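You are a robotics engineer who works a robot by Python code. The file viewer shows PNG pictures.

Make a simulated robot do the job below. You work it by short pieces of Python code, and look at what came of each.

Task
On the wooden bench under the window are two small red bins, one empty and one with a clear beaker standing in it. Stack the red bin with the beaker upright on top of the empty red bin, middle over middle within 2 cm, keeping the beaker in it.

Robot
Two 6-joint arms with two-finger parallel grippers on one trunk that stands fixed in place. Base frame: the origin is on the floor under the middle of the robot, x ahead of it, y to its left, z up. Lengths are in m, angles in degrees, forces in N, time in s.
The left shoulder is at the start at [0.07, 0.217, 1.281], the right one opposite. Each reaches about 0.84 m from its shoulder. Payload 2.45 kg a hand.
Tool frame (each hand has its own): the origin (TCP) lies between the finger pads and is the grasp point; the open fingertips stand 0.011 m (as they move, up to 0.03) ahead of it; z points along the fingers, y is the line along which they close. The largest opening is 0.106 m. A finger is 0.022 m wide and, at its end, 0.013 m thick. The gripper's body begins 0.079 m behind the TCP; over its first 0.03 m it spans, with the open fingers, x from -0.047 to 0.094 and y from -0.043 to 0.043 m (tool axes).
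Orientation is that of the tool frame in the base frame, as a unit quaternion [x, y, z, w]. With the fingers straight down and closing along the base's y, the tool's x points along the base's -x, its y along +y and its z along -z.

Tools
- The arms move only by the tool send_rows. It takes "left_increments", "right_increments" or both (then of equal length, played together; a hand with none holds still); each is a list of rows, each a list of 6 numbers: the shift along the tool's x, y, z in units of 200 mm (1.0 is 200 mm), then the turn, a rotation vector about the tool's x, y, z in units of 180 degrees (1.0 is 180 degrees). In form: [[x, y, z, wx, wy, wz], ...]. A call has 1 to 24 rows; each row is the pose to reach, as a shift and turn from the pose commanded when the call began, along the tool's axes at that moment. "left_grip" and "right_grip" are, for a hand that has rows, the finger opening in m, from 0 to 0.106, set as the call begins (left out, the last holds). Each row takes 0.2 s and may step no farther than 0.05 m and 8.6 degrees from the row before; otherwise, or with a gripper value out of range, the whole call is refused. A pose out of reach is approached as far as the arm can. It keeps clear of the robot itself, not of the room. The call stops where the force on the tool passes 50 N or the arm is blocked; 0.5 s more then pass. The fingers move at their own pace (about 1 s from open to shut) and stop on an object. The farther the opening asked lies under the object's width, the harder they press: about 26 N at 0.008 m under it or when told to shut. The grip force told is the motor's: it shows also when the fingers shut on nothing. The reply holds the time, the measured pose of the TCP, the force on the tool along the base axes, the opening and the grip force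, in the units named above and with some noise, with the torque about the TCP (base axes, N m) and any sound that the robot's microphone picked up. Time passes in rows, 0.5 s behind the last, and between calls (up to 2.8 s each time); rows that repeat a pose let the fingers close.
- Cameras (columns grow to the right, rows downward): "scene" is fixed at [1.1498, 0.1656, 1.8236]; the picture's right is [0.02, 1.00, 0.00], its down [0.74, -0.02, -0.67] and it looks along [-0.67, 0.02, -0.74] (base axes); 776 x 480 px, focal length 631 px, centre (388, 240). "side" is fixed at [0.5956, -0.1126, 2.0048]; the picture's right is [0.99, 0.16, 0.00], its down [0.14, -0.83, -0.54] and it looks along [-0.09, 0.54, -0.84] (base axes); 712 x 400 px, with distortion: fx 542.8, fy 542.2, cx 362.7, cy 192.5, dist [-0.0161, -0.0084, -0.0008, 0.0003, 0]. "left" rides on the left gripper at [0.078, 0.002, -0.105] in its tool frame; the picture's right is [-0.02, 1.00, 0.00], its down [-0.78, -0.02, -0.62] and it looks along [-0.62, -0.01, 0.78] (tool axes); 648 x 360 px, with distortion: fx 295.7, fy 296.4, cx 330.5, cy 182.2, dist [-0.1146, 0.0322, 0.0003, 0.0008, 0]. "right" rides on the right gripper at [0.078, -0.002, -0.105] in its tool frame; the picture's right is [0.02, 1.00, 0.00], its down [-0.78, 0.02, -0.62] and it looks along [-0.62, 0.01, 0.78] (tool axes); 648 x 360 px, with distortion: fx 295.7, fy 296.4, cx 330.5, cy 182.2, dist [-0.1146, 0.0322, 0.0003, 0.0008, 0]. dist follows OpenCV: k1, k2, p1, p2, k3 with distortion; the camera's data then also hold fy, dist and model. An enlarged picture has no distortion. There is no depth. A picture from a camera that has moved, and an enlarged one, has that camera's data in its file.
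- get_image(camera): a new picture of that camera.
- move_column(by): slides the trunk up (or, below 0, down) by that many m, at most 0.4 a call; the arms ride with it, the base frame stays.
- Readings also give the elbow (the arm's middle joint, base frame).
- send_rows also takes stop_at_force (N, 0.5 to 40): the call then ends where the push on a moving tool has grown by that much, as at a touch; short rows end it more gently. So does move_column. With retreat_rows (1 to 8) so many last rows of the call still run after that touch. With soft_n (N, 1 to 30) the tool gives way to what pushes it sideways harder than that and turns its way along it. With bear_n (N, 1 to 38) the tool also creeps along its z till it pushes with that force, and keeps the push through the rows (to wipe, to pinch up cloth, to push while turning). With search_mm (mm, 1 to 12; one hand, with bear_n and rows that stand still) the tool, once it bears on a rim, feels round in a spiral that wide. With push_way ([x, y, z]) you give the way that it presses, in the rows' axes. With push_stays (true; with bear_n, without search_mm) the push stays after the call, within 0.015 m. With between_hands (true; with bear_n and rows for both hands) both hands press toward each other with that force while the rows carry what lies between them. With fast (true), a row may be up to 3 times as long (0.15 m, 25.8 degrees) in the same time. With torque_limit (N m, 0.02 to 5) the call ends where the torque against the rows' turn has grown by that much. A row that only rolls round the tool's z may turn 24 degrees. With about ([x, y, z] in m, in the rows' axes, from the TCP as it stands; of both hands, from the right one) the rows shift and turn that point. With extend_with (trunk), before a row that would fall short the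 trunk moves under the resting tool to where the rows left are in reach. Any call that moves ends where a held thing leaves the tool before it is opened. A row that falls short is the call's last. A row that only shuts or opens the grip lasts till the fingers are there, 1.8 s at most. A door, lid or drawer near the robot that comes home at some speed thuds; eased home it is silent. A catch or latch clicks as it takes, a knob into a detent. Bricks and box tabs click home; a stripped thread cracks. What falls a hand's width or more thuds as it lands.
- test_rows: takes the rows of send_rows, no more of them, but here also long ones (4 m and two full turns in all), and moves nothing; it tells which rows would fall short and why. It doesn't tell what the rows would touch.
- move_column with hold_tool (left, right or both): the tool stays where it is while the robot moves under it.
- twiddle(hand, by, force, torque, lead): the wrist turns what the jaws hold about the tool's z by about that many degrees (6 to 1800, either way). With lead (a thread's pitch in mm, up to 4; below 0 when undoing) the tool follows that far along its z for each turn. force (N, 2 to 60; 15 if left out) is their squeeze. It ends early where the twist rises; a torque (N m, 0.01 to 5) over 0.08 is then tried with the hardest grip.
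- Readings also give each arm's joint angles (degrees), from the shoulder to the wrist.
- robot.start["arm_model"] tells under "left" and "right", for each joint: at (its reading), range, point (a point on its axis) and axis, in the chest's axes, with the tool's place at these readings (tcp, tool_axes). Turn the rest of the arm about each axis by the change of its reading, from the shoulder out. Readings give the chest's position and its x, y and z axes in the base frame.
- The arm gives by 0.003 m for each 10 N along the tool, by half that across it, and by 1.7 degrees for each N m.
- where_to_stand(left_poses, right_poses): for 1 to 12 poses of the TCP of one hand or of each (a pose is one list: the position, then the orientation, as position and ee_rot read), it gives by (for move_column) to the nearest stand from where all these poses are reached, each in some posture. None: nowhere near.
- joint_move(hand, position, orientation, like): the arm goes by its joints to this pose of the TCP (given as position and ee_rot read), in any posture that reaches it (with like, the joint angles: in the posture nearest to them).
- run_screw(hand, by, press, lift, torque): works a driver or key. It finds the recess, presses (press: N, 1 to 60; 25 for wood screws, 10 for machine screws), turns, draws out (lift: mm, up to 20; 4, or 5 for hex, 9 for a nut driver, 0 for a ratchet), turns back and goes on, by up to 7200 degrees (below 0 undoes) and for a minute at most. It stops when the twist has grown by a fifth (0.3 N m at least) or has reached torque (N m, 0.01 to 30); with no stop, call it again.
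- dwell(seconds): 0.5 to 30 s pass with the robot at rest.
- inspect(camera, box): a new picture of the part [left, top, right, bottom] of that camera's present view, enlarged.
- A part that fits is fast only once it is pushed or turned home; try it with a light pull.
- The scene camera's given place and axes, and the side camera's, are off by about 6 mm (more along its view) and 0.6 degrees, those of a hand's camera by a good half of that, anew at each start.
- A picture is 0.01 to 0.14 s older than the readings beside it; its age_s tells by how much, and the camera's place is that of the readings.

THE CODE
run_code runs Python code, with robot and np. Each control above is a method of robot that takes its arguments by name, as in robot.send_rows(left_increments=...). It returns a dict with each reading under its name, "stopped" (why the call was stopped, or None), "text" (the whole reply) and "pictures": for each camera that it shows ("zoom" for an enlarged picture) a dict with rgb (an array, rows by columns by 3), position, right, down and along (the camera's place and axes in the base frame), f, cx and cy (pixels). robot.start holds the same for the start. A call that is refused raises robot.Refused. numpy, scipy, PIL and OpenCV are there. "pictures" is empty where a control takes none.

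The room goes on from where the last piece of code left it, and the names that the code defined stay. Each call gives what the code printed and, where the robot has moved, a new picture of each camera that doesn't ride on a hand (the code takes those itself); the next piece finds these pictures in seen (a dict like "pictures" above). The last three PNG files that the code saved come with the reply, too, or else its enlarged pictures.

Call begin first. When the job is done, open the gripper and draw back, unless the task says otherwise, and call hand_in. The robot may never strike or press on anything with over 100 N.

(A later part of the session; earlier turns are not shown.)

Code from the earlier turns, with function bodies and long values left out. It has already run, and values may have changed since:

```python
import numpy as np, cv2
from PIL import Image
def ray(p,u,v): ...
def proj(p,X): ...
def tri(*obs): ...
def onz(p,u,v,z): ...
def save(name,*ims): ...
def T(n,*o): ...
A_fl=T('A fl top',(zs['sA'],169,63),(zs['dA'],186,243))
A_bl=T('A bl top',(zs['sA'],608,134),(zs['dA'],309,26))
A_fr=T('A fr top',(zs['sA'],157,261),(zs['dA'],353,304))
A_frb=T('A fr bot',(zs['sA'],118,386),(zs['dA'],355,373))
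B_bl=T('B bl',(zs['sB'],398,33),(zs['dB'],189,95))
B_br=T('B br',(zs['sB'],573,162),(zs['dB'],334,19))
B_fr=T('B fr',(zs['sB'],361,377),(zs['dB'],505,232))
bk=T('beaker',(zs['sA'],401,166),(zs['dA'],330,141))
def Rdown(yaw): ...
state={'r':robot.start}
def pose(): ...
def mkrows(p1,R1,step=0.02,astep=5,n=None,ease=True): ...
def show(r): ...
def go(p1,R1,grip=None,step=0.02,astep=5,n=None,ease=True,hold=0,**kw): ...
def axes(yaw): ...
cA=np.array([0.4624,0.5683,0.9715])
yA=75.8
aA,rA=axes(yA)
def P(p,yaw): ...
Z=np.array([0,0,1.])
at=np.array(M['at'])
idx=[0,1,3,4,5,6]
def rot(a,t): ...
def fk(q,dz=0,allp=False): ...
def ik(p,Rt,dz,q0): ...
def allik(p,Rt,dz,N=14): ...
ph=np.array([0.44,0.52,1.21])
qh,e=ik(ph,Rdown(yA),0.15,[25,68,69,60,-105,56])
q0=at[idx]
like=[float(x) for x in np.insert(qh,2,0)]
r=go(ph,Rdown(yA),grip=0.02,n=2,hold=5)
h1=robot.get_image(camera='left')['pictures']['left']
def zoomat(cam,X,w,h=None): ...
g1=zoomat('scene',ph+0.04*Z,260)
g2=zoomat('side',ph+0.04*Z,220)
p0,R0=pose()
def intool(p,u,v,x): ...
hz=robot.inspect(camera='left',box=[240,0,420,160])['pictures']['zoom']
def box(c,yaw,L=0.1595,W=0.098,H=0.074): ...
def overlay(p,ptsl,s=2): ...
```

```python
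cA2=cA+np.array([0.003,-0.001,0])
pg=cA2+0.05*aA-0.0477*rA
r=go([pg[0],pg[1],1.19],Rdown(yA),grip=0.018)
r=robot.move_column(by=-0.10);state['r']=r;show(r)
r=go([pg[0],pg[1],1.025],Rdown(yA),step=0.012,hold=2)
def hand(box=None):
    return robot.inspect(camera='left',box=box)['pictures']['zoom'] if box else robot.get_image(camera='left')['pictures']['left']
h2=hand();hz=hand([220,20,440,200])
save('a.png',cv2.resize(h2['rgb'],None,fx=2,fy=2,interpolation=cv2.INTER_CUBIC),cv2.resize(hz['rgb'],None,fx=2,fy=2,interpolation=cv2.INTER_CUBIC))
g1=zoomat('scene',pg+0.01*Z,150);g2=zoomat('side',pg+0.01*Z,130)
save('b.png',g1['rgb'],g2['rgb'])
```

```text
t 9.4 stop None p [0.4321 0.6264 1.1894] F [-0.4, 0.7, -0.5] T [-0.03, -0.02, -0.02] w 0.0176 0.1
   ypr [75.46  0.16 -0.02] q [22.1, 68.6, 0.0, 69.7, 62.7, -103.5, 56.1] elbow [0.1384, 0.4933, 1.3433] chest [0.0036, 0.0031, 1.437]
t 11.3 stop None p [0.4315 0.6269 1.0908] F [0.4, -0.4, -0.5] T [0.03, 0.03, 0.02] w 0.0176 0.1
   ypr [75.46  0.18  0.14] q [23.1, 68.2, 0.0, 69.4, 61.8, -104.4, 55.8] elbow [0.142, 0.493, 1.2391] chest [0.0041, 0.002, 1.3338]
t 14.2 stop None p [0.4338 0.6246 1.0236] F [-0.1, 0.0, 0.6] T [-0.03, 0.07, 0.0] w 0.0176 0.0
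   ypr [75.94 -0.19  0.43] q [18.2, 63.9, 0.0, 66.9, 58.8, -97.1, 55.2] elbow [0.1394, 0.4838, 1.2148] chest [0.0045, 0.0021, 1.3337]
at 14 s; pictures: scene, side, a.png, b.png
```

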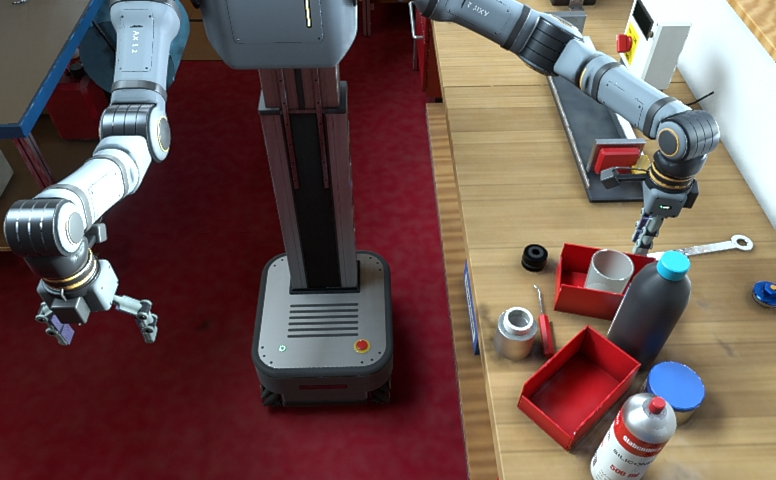

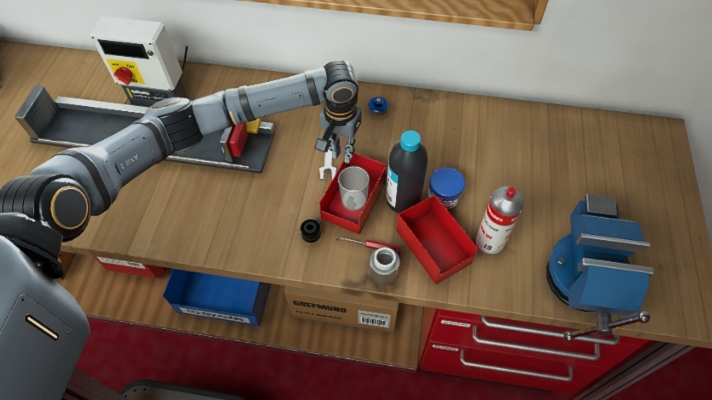

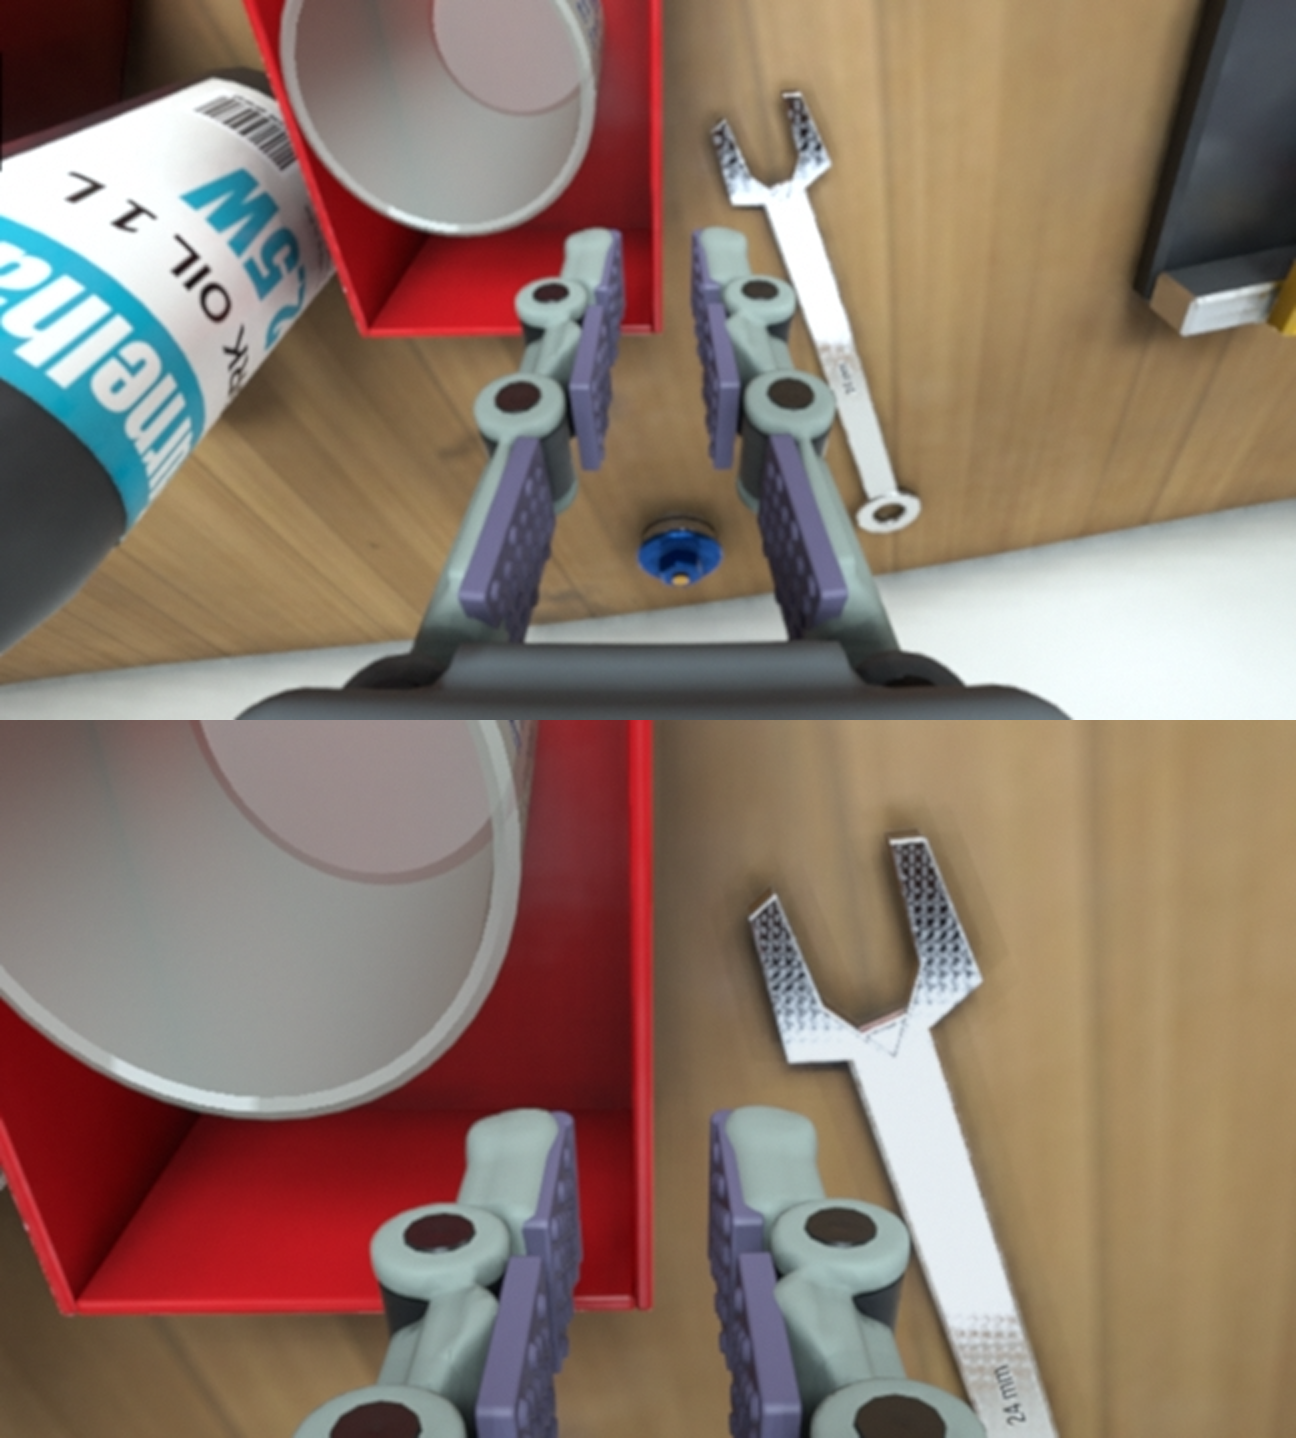

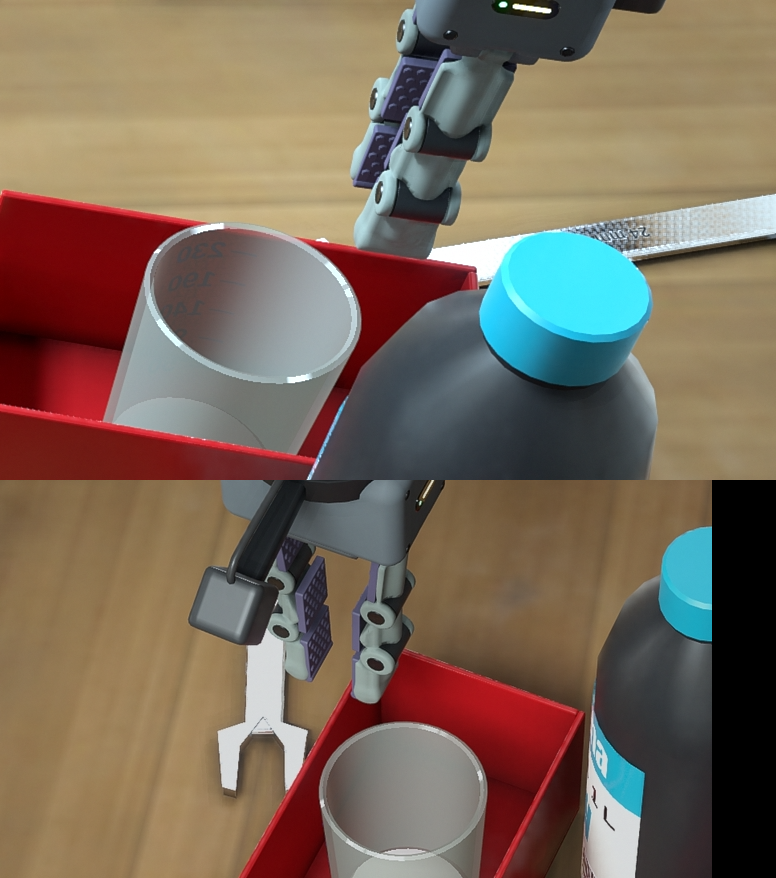

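```python
p0,R0=pose()
def tl(X):return R0.inv().apply(X-p0)
print('back-left corner',tl(onz(h2,661/2,332/2,0.9715)),'back-right',tl(onz(h2,365/2,337/2,0.9715)),'wall front',tl(onz(h2,657/2,5/2,0.9715)))
rim=np.array([tl(onz(h2,u/2,v/2,0.9895)) for u,v in((280,50),(330,170),(400,222),(470,236),(540,212),(585,145),(597,80),(590,20))])
print(rim)
Aq=np.c_[2*rim[:,:2],np.ones(len(rim))];s=np.linalg.lstsq(Aq,(rim[:,:2]**2).sum(1),rcond=None)[0]
print('beaker centre',s[:2],'r',np.sqrt(s[2]+s[0]**2+s[1]**2))
# finger joint centre by fixed cameras
j=T('joint1 inner finger',(g1,379,199),(g2,375,663-480));print(tl(j))
print('fixed-cam corner',tl(A_bl),'beaker',tl(bk))
```

```text
back-left corner [-0.0324 -0.0003  0.0522] back-right [-0.0314 -0.0986  0.0515] wall front [0.0612 0.0007 0.0519]
[[ 0.0588 -0.082   0.0333]
 [ 0.0312 -0.0797  0.0334]
 [ 0.0166 -0.0658  0.0335]
 [ 0.0119 -0.0484  0.0337]
 [ 0.0177 -0.0294  0.0338]
 [ 0.0341 -0.0166  0.0339]
 [ 0.0484 -0.0126  0.0338]
 [ 0.0606 -0.0132  0.0338]]
beaker centre [ 0.0483 -0.0482] r 0.035894935004345443
joint1 inner finger [0.444  0.6085 1.0199] [0.5, 0.5]
[ 0.0132 -0.0138  0.0036]
fixed-cam corner [-0.0322  0.0068  0.0521] beaker [ 0.047  -0.0417  0.0336]
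at 14 s; pictures: none, as the robot has not moved
```

```python
pg2=p0+0.003*aA;
r=go([pg2[0],pg2[1],1.01],Rdown(yA),step=0.008,hold=1)
r=go([pg2[0],pg2[1],0.970],Rdown(yA),step=0.006,hold=2,stop_at_force=4)
h3=hand()
save('a.png',cv2.resize(h3['rgb'],None,fx=2,fy=2,interpolation=cv2.INTER_CUBIC))
g1=zoomat('scene',pg+0.0*Z,150);g2=zoomat('side',pg+0.0*Z,130)
save('b.png',g1['rgb'],g2['rgb'])
```

```text
t 15.2 stop None p [0.434  0.6276 1.0101] F [0.0, 0.1, 0.0] T [0.03, 0.0, 0.02] w 0.0176 0.0
   ypr [75.94 -0.18 -0.14] q [18.5, 62.5, 0.0, 65.0, 57.6, -95.5, 53.8] elbow [0.1422, 0.4806, 1.2116] chest [0.0046, 0.0021, 1.3337]
t 18.1 stop None p [0.4344 0.6274 0.9707] F [0.1, 0.2, 0.5] T [-0.02, -0.01, -0.01] w 0.0176 0.2
   ypr [75.94  0.32 -0.04] q [18.6, 58.6, 0.0, 60.8, 54.3, -92.1, 51.4] elbow [0.147, 0.4713, 1.1919] chest [0.0045, 0.0021, 1.3337]
at 18 s; pictures: scene, side, a.png, b.png
```

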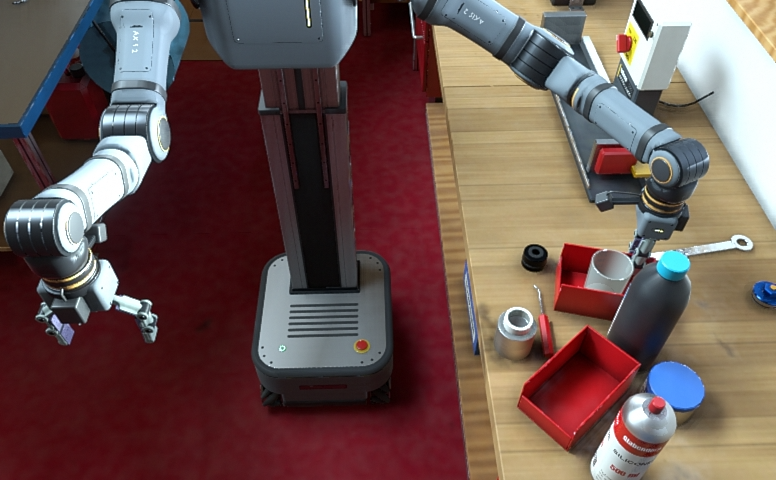

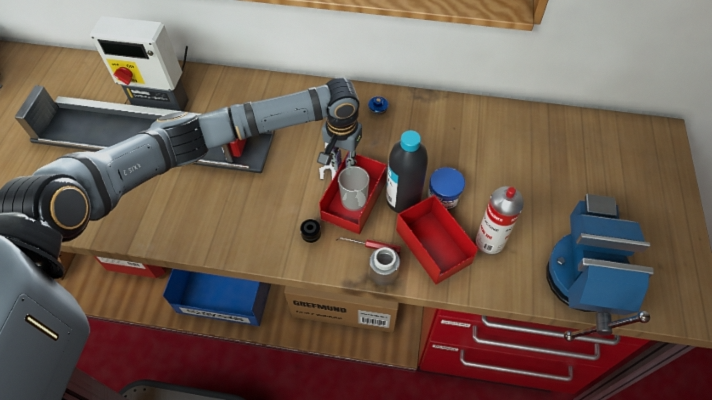

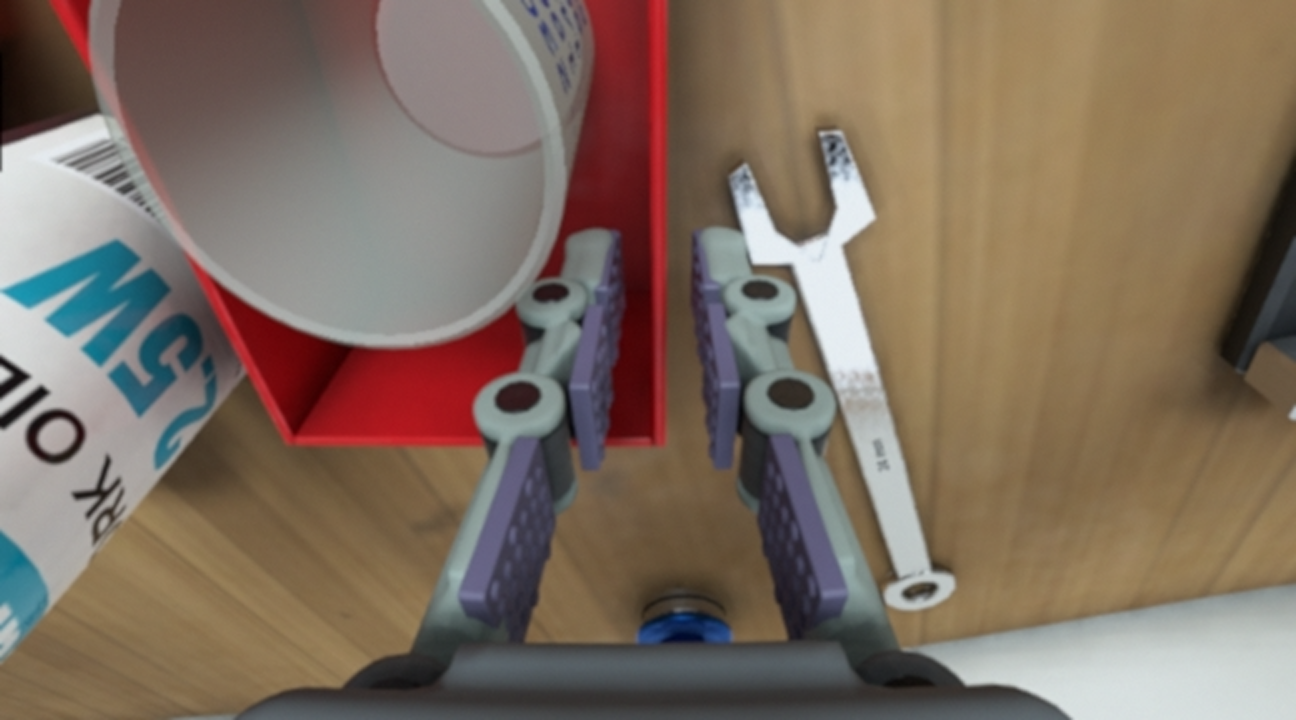

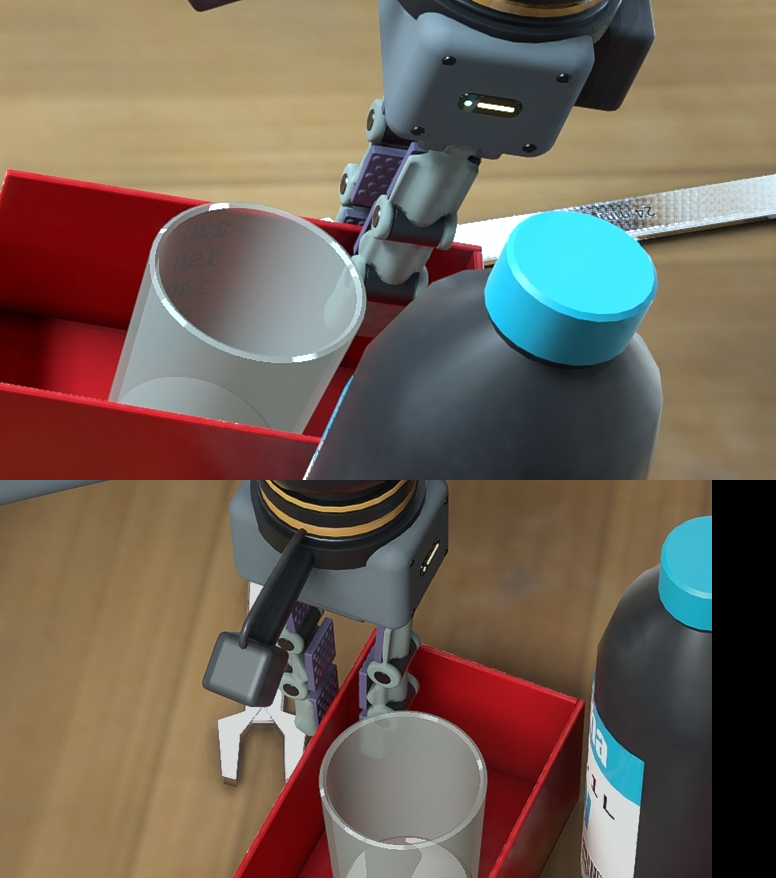

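```python
r=robot.dwell(seconds=1.5);state['r']=r;show(r)
still=[[0,0,0,0,0,0]]
r=robot.send_rows(left_increments=still*6,left_grip=0.0);state['r']=r;show(r)
h4=hand();pgrasp,Rgrasp=pose()
r=go(pgrasp+0.015*Z,Rdown(yA),n=8,hold=3)
r=robot.dwell(seconds=1.5);state['r']=r;show(r)
h5=hand()
up=lambda p:cv2.resize(p['rgb'],None,fx=2,fy=2,interpolation=cv2.INTER_CUBIC)
save('a.png',up(h4),up(h5))
g1=zoomat('scene',cA-0.02*Z,150);g2=zoomat('side',cA-0.02*Z,150)
save('b.png',g1['rgb'],g2['rgb'])
```

```text
t 19.6 stop None p [0.4343 0.6276 0.9708] F [-1.2, 0.0, -0.1] T [0.02, -0.01, -0.01] w 0.0176 0.1
   ypr [75.94  0.32 -0.04] q [18.6, 58.6, 0.0, 60.8, 54.4, -92.1, 51.4] elbow [0.1487, 0.4724, 1.1944] chest [0.0045, 0.0021, 1.3337]
t 21.4 stop None p [0.4345 0.6272 0.9706] F [-0.5, -0.1, 0.9] T [-0.01, 0.0, -0.04] w 0.003 23.3
   ypr [75.46  0.41  0.03] q [18.8, 58.5, 0.0, 60.7, 54.1, -92.3, 50.8] elbow [0.1473, 0.4702, 1.1912] chest [0.0044, 0.0021, 1.3337]
t 23.6 stop None p [0.4348 0.6278 0.9855] F [-0.1, -0.1, 0.5] T [0.01, -0.01, -0.08] w 0.003 18.5
   ypr [76.03 -0.11 -0.23] q [17.8, 60.4, 0.0, 62.9, 56.1, -92.8, 52.6] elbow [0.1413, 0.4746, 1.1976] chest [0.0045, 0.0021, 1.3337]
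t 25.1 stop None p [0.4348 0.6278 0.9854] F [0.6, -0.4, 0.3] T [0.01, -0.03, -0.01] w 0.003 23.4
   ypr [76.03 -0.18 -0.14] q [17.8, 60.4, 0.0, 62.9, 56.0, -92.8, 52.6] elbow [0.1413, 0.4746, 1.1976] chest [0.0046, 0.0021, 1.3337]
at 25 s; pictures: scene, side, a.png, b.png
```

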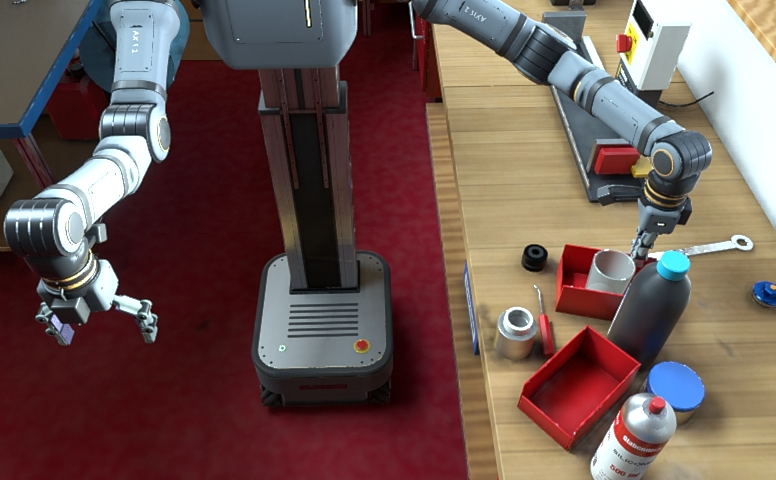

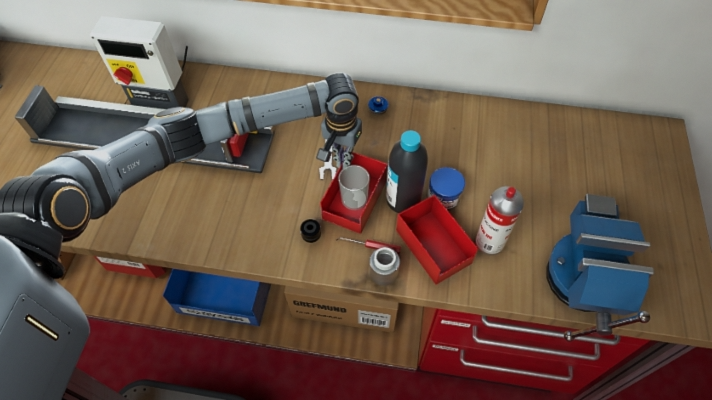

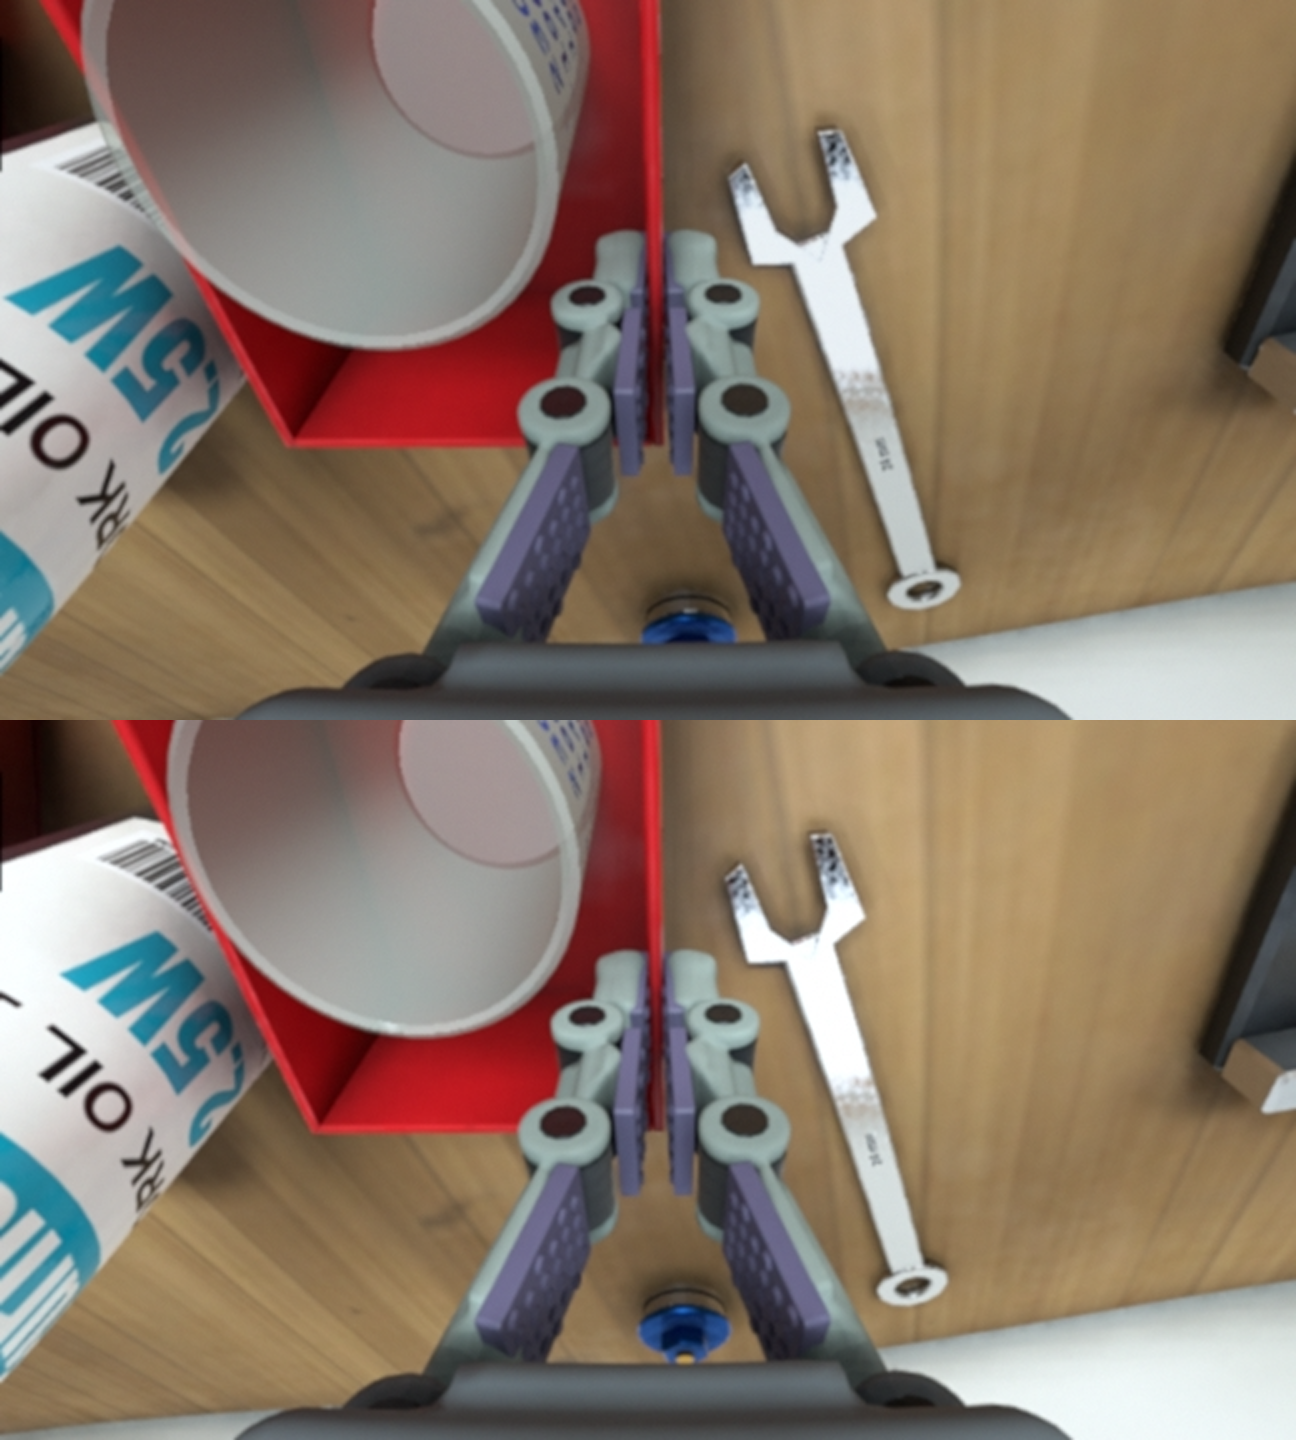

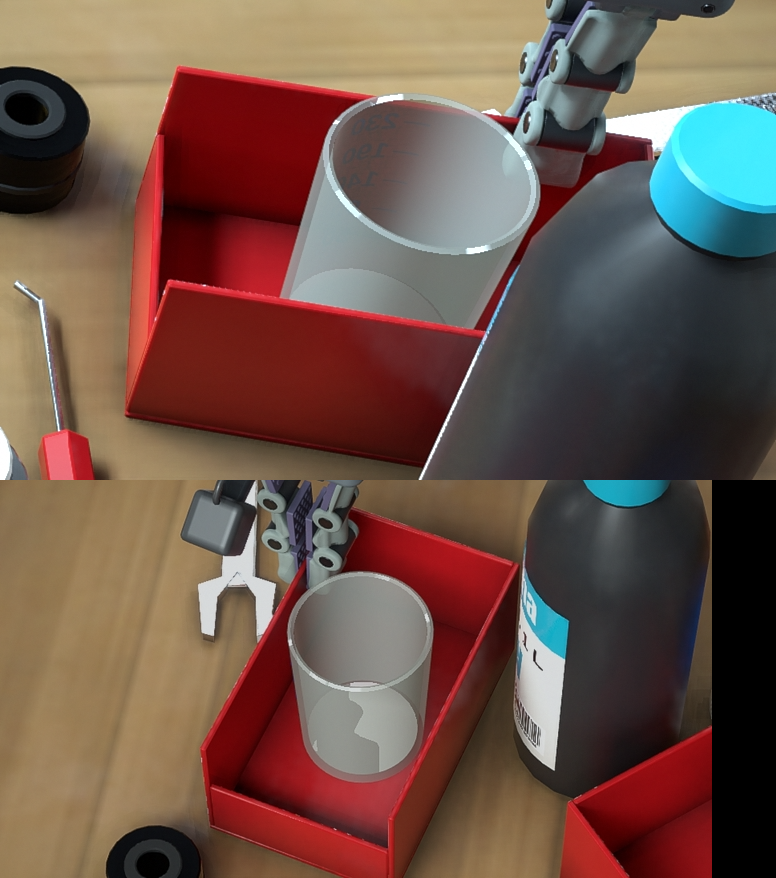

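```python
a=T('fl',(g1,179,67),(g2,202,749-480));print(a-A_fl)
a=T('fr',(g1,168,281),(g2,391,820-480));print(a-A_fr)
a=T('beaker',(g1,432,174),(g2,361,631-480));print(a-bk)
print(onz(g1,126,416,0.898)-A_frb)
print(r['text'])
hz=hand([280,95,380,250])
sz=zoomat('side',pgrasp,60)
save('a.png',up(hz),up(sz))
```

```text
fl [0.3977 0.5047 0.9715] [0.4, 0.4]
[ 0.0022  0.0014 -0.0001]
fr [0.4925 0.4807 0.9721] [0.4, 0.4]
[ 0.0022  0.0015 -0.001 ]
beaker [0.4627 0.572  0.9889] [0.3, 0.3]
[ 0.0001  0.003  -0.0006]
[0.0028 0.002  0.0001]
clock: 25.1
left_position: [0.4348, 0.6278, 0.9854]
left_ee_rot: [-0.616, 0.788, 0.0, 0.002]
left_ft_force: [0.6, -0.4, 0.3]
left_mean force: [0.04, 0.07, -0.09]
left_ft_torque: [0.01, -0.03, -0.01]
left_gripper_width: 0.003
left_finger_force: 23.4
left_joint angles: [17.8, 60.4, 0.0, 62.9, 56.0, -92.8, 52.6]
left_elbow: [0.1413, 0.4746, 1.1976]
right_position: [0.6412, -0.2158, 1.0779]
right_ee_rot: [-0.001, 1.0, -0.001, -0.001]
right_ft_force: [0.3, -0.8, -0.4]
right_mean force: [0.32, 0.12, -0.18]
right_ft_torque: [0.01, -0.06, -0.01]
right_gripper_width: 0.106
right_finger_force: 0.1
right_joint angles: [55.6, 0.1, 0.0, 59.0, 0.0, -114.5, 0.0]
right_elbow: [0.3301, -0.2145, 1.1891]
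trunk travel left (down, up): [-0.804, 0.136]
chest position: [0.0046, 0.0021, 1.3337]
chest axes: [[1.0, 0.0, -0.0034], [0.0, 1.0, -0.0015], [0.0034, 0.0015, 1.0]]
at 25 s; pictures: a.png
```

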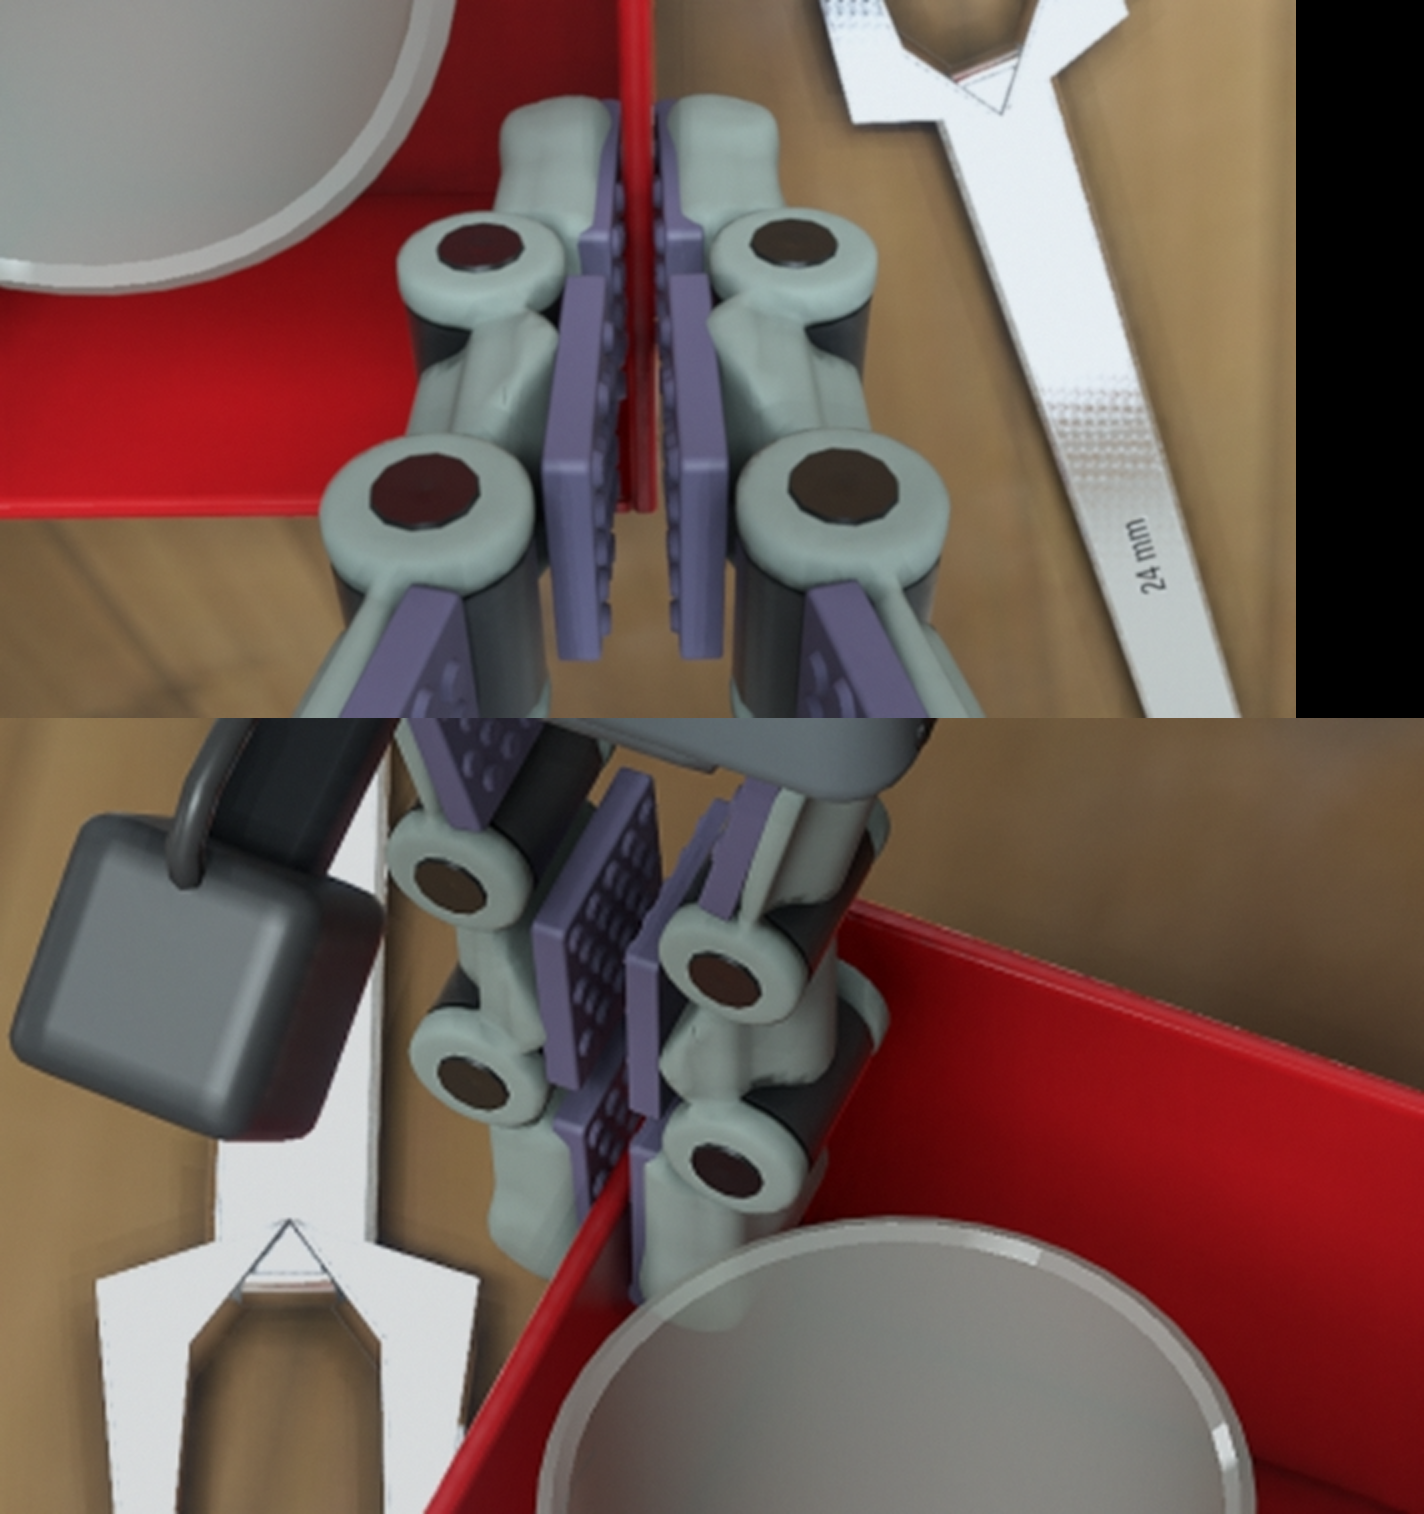

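```python
r=robot.send_rows(right_increments=still*10,right_grip=0.0);state['r']=r
print(r['text'])
rz=robot.inspect(camera='right',box=[280,95,380,250])['pictures']['zoom']
save('a.png',up(rz))
```

```text
clock: 29.0
left_position: [0.4347, 0.6279, 0.9854]
left_ee_rot: [-0.616, 0.788, 0.0, 0.002]
left_ft_force: [0.1, 0.6, 0.6]
left_mean force: [0.02, -0.11, 0.03]
left_ft_torque: [0.02, 0.01, 0.0]
left_gripper_width: 0.0027
left_finger_force: 23.2
left_joint angles: [17.8, 60.4, 0.0, 62.8, 56.0, -92.8, 52.6]
left_elbow: [0.1413, 0.4746, 1.1976]
right_position: [0.6404, -0.2155, 1.0764]
right_ee_rot: [-0.001, 1.0, 0.0, -0.002]
right_ft_force: [1.3, 0.3, 0.4]
right_mean force: [-0.02, 0.09, -0.01]
right_ft_torque: [0.04, 0.01, -0.01]
right_gripper_width: 0.0
right_finger_force: 21.7
right_joint angles: [55.2, 0.2, 0.0, 59.6, 0.2, -114.8, 0.0]
right_elbow: [0.3306, -0.2187, 1.183]
right joints allow a turn about the tool's z of: [170.0, -170.0]
trunk travel left (down, up): [-0.804, 0.136]
chest position: [0.0045, 0.0021, 1.3337]
chest axes: [[1.0, 0.0, -0.0033], [0.0, 1.0, -0.0015], [0.0033, 0.0015, 1.0]]
at 29 s; pictures: scene, side, a.png
```

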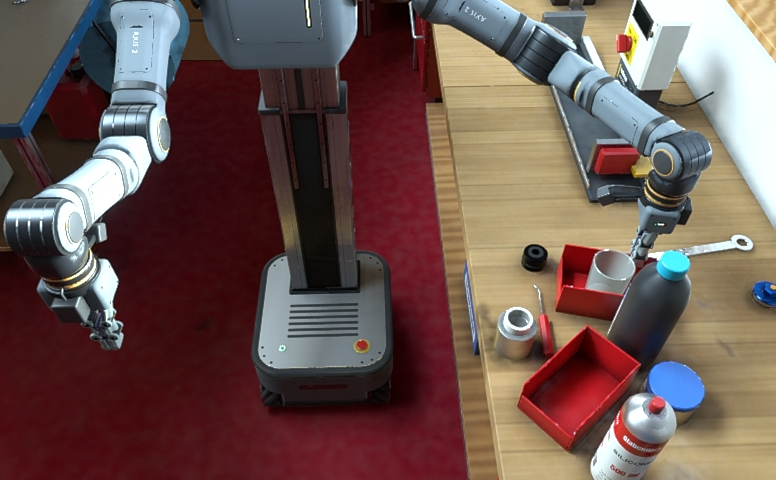

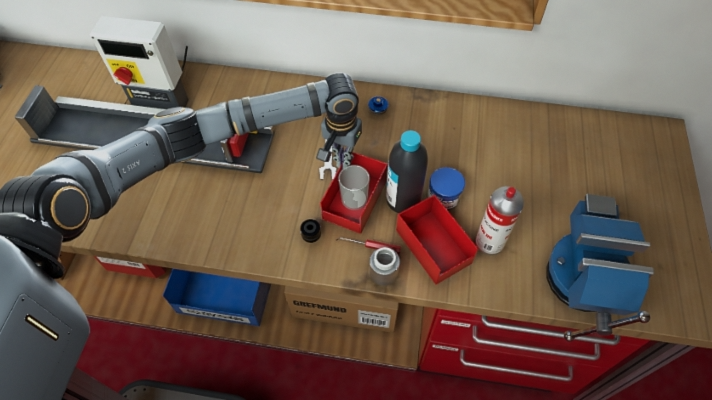

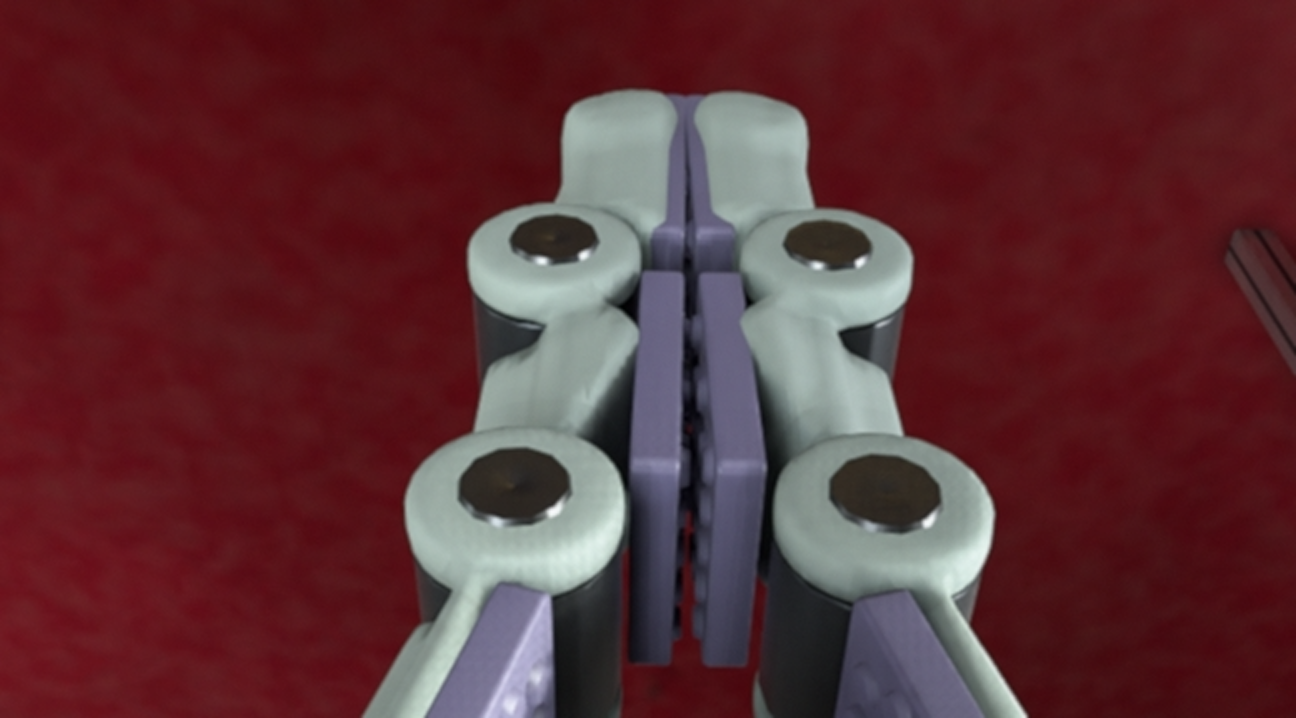

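```python
def show2(r):
    show(r);print('   mean',r.get('left_mean force'))
p0,R0=pose()
r=robot.send_rows(left_increments=[[0,0,0.005*i,0,0,0] for i in range(1,6)],stop_at_force=6);state['r']=r;show2(r)
print(r['text'][:300])
r=robot.dwell(seconds=0.5);state['r']=r;show2(r)
r=robot.dwell(seconds=1.0);state['r']=r;show2(r)
h6=hand()
save('a.png',up(h6))
```

```text
t 30.6 stop stopped in row 5 (left hand): the force on the tool changed by as much as was asked; the commanded pose now lies on the row's line, as far along as the tool got p [0.4347 0.6283 0.9854] F [1.4, 0.8, 1.6] T [0.03, 0.0, 0.0] w 0.0027 23.1
   ypr [76.03 -0.11 -0.23] q [17.8, 60.4, 0.0, 62.8, 56.1, -92.8, 52.5] elbow [0.1413, 0.4746, 1.1976] chest [0.0052, 0.0008, 1.3341]
   mean None
clock: 30.6
left_position: [0.4347, 0.6283, 0.9854]
left_ee_rot: [-0.616, 0.788, -0.001, 0.002]
left_ft_force: [1.4, 0.8, 1.6]
left_ft_torque: [0.03, 0.0, 0.0]
left_gripper_width: 0.0027
left_finger_force: 23.1
left_joint angles: [17.8, 60.4, 0.0, 62.8, 56.1, -92.8, 52.5]
left_elbow: [0.1413, 0.4746
t 31.1 stop None p [0.4345 0.6283 0.9854] F [0.4, 0.1, 1.1] T [-0.02, 0.0, 0.05] w 0.0027 22.7
   ypr [76.19 -0.18 -0.14] q [17.8, 60.4, 0.0, 62.8, 56.1, -92.8, 52.6] elbow [0.1433, 0.4748, 1.1997] chest [0.0051, 0.0009, 1.3341]
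   mean [0.45, 0.05, 0.59]
t 32.1 stop None p [0.4344 0.6283 0.9854] F [0.7, -0.3, 1.6] T [0.0, 0.05, -0.01] w 0.0027 23.3
   ypr [76.19 -0.18 -0.14] q [17.8, 60.4, 0.0, 62.8, 56.1, -92.8, 52.6] elbow [0.1433, 0.4748, 1.1997] chest [0.0051, 0.0009, 1.3341]
   mean [0.71, -0.11, 0.28]
at 32 s; pictures: scene, side, a.png
```

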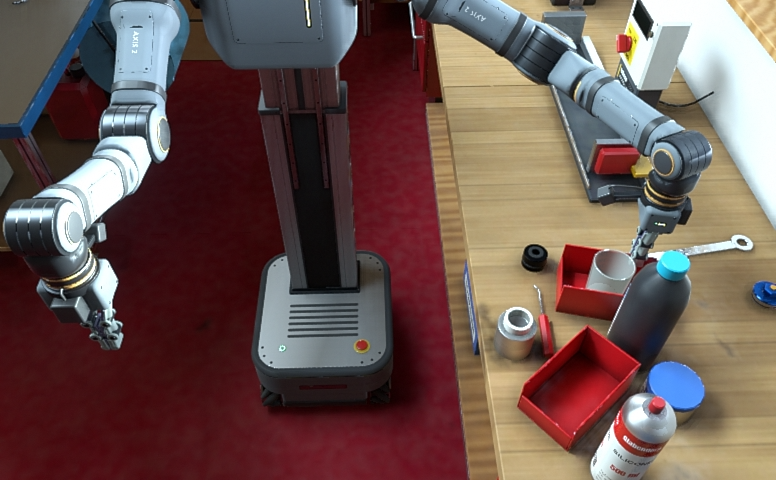

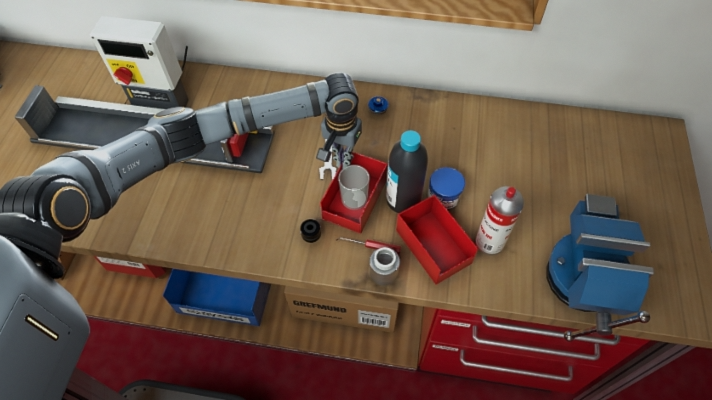

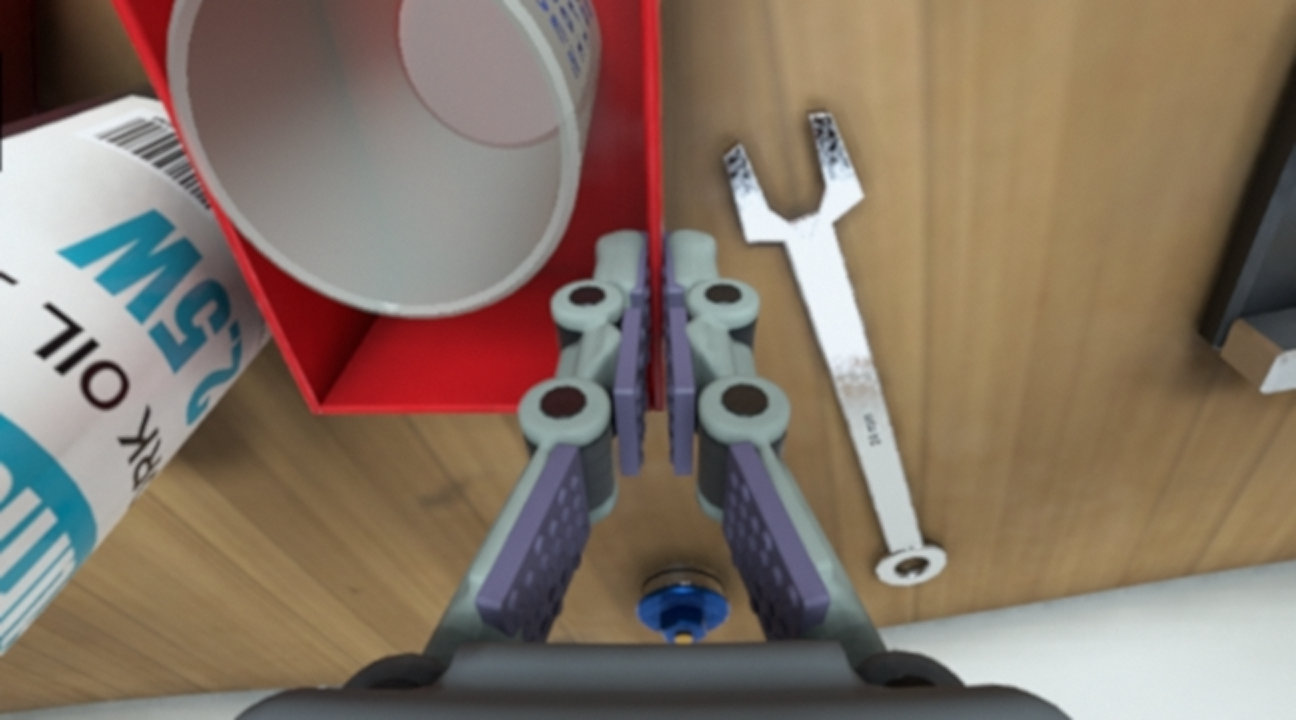

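```python
r=robot.send_rows(left_increments=[[0,0,-0.005*i,0,0,0] for i in (1,2,3,4,5,5,5,5)]);state['r']=r;show2(r)
h7=hand()
r=robot.dwell(seconds=2.0);state['r']=r;show2(r)
h8=hand()
save('a.png',up(h7),up(h8))
g1=zoomat('scene',cA-0.02*Z,150);g2=zoomat('side',cA-0.02*Z,150)
save('b.png',g1['rgb'],g2['rgb'])
```

```text
t 33.7 stop None p [0.4337 0.6294 0.9892] F [0.0, -0.2, -1.8] T [0.08, 0.05, -0.03] w 0.0027 23.4
   ypr [76.03 -0.09 -0.07] q [17.5, 61.0, 0.0, 63.3, 56.6, -93.1, 52.8] elbow [0.1406, 0.4777, 1.2003] chest [0.0052, 0.0013, 1.3341]
   mean [-0.2, -0.16, -1.09]
t 35.7 stop None p [0.4337 0.6294 0.9891] F [0.2, 0.1, -1.7] T [0.06, 0.05, 0.04] w 0.0027 22.8
   ypr [76.03 -0.09 -0.07] q [17.6, 61.0, 0.0, 63.3, 56.5, -93.1, 52.8] elbow [0.1406, 0.4777, 1.2003] chest [0.0052, 0.0013, 1.3341]
   mean [0.04, -0.02, -1.62]
at 36 s; pictures: scene, side, a.png, b.png
```

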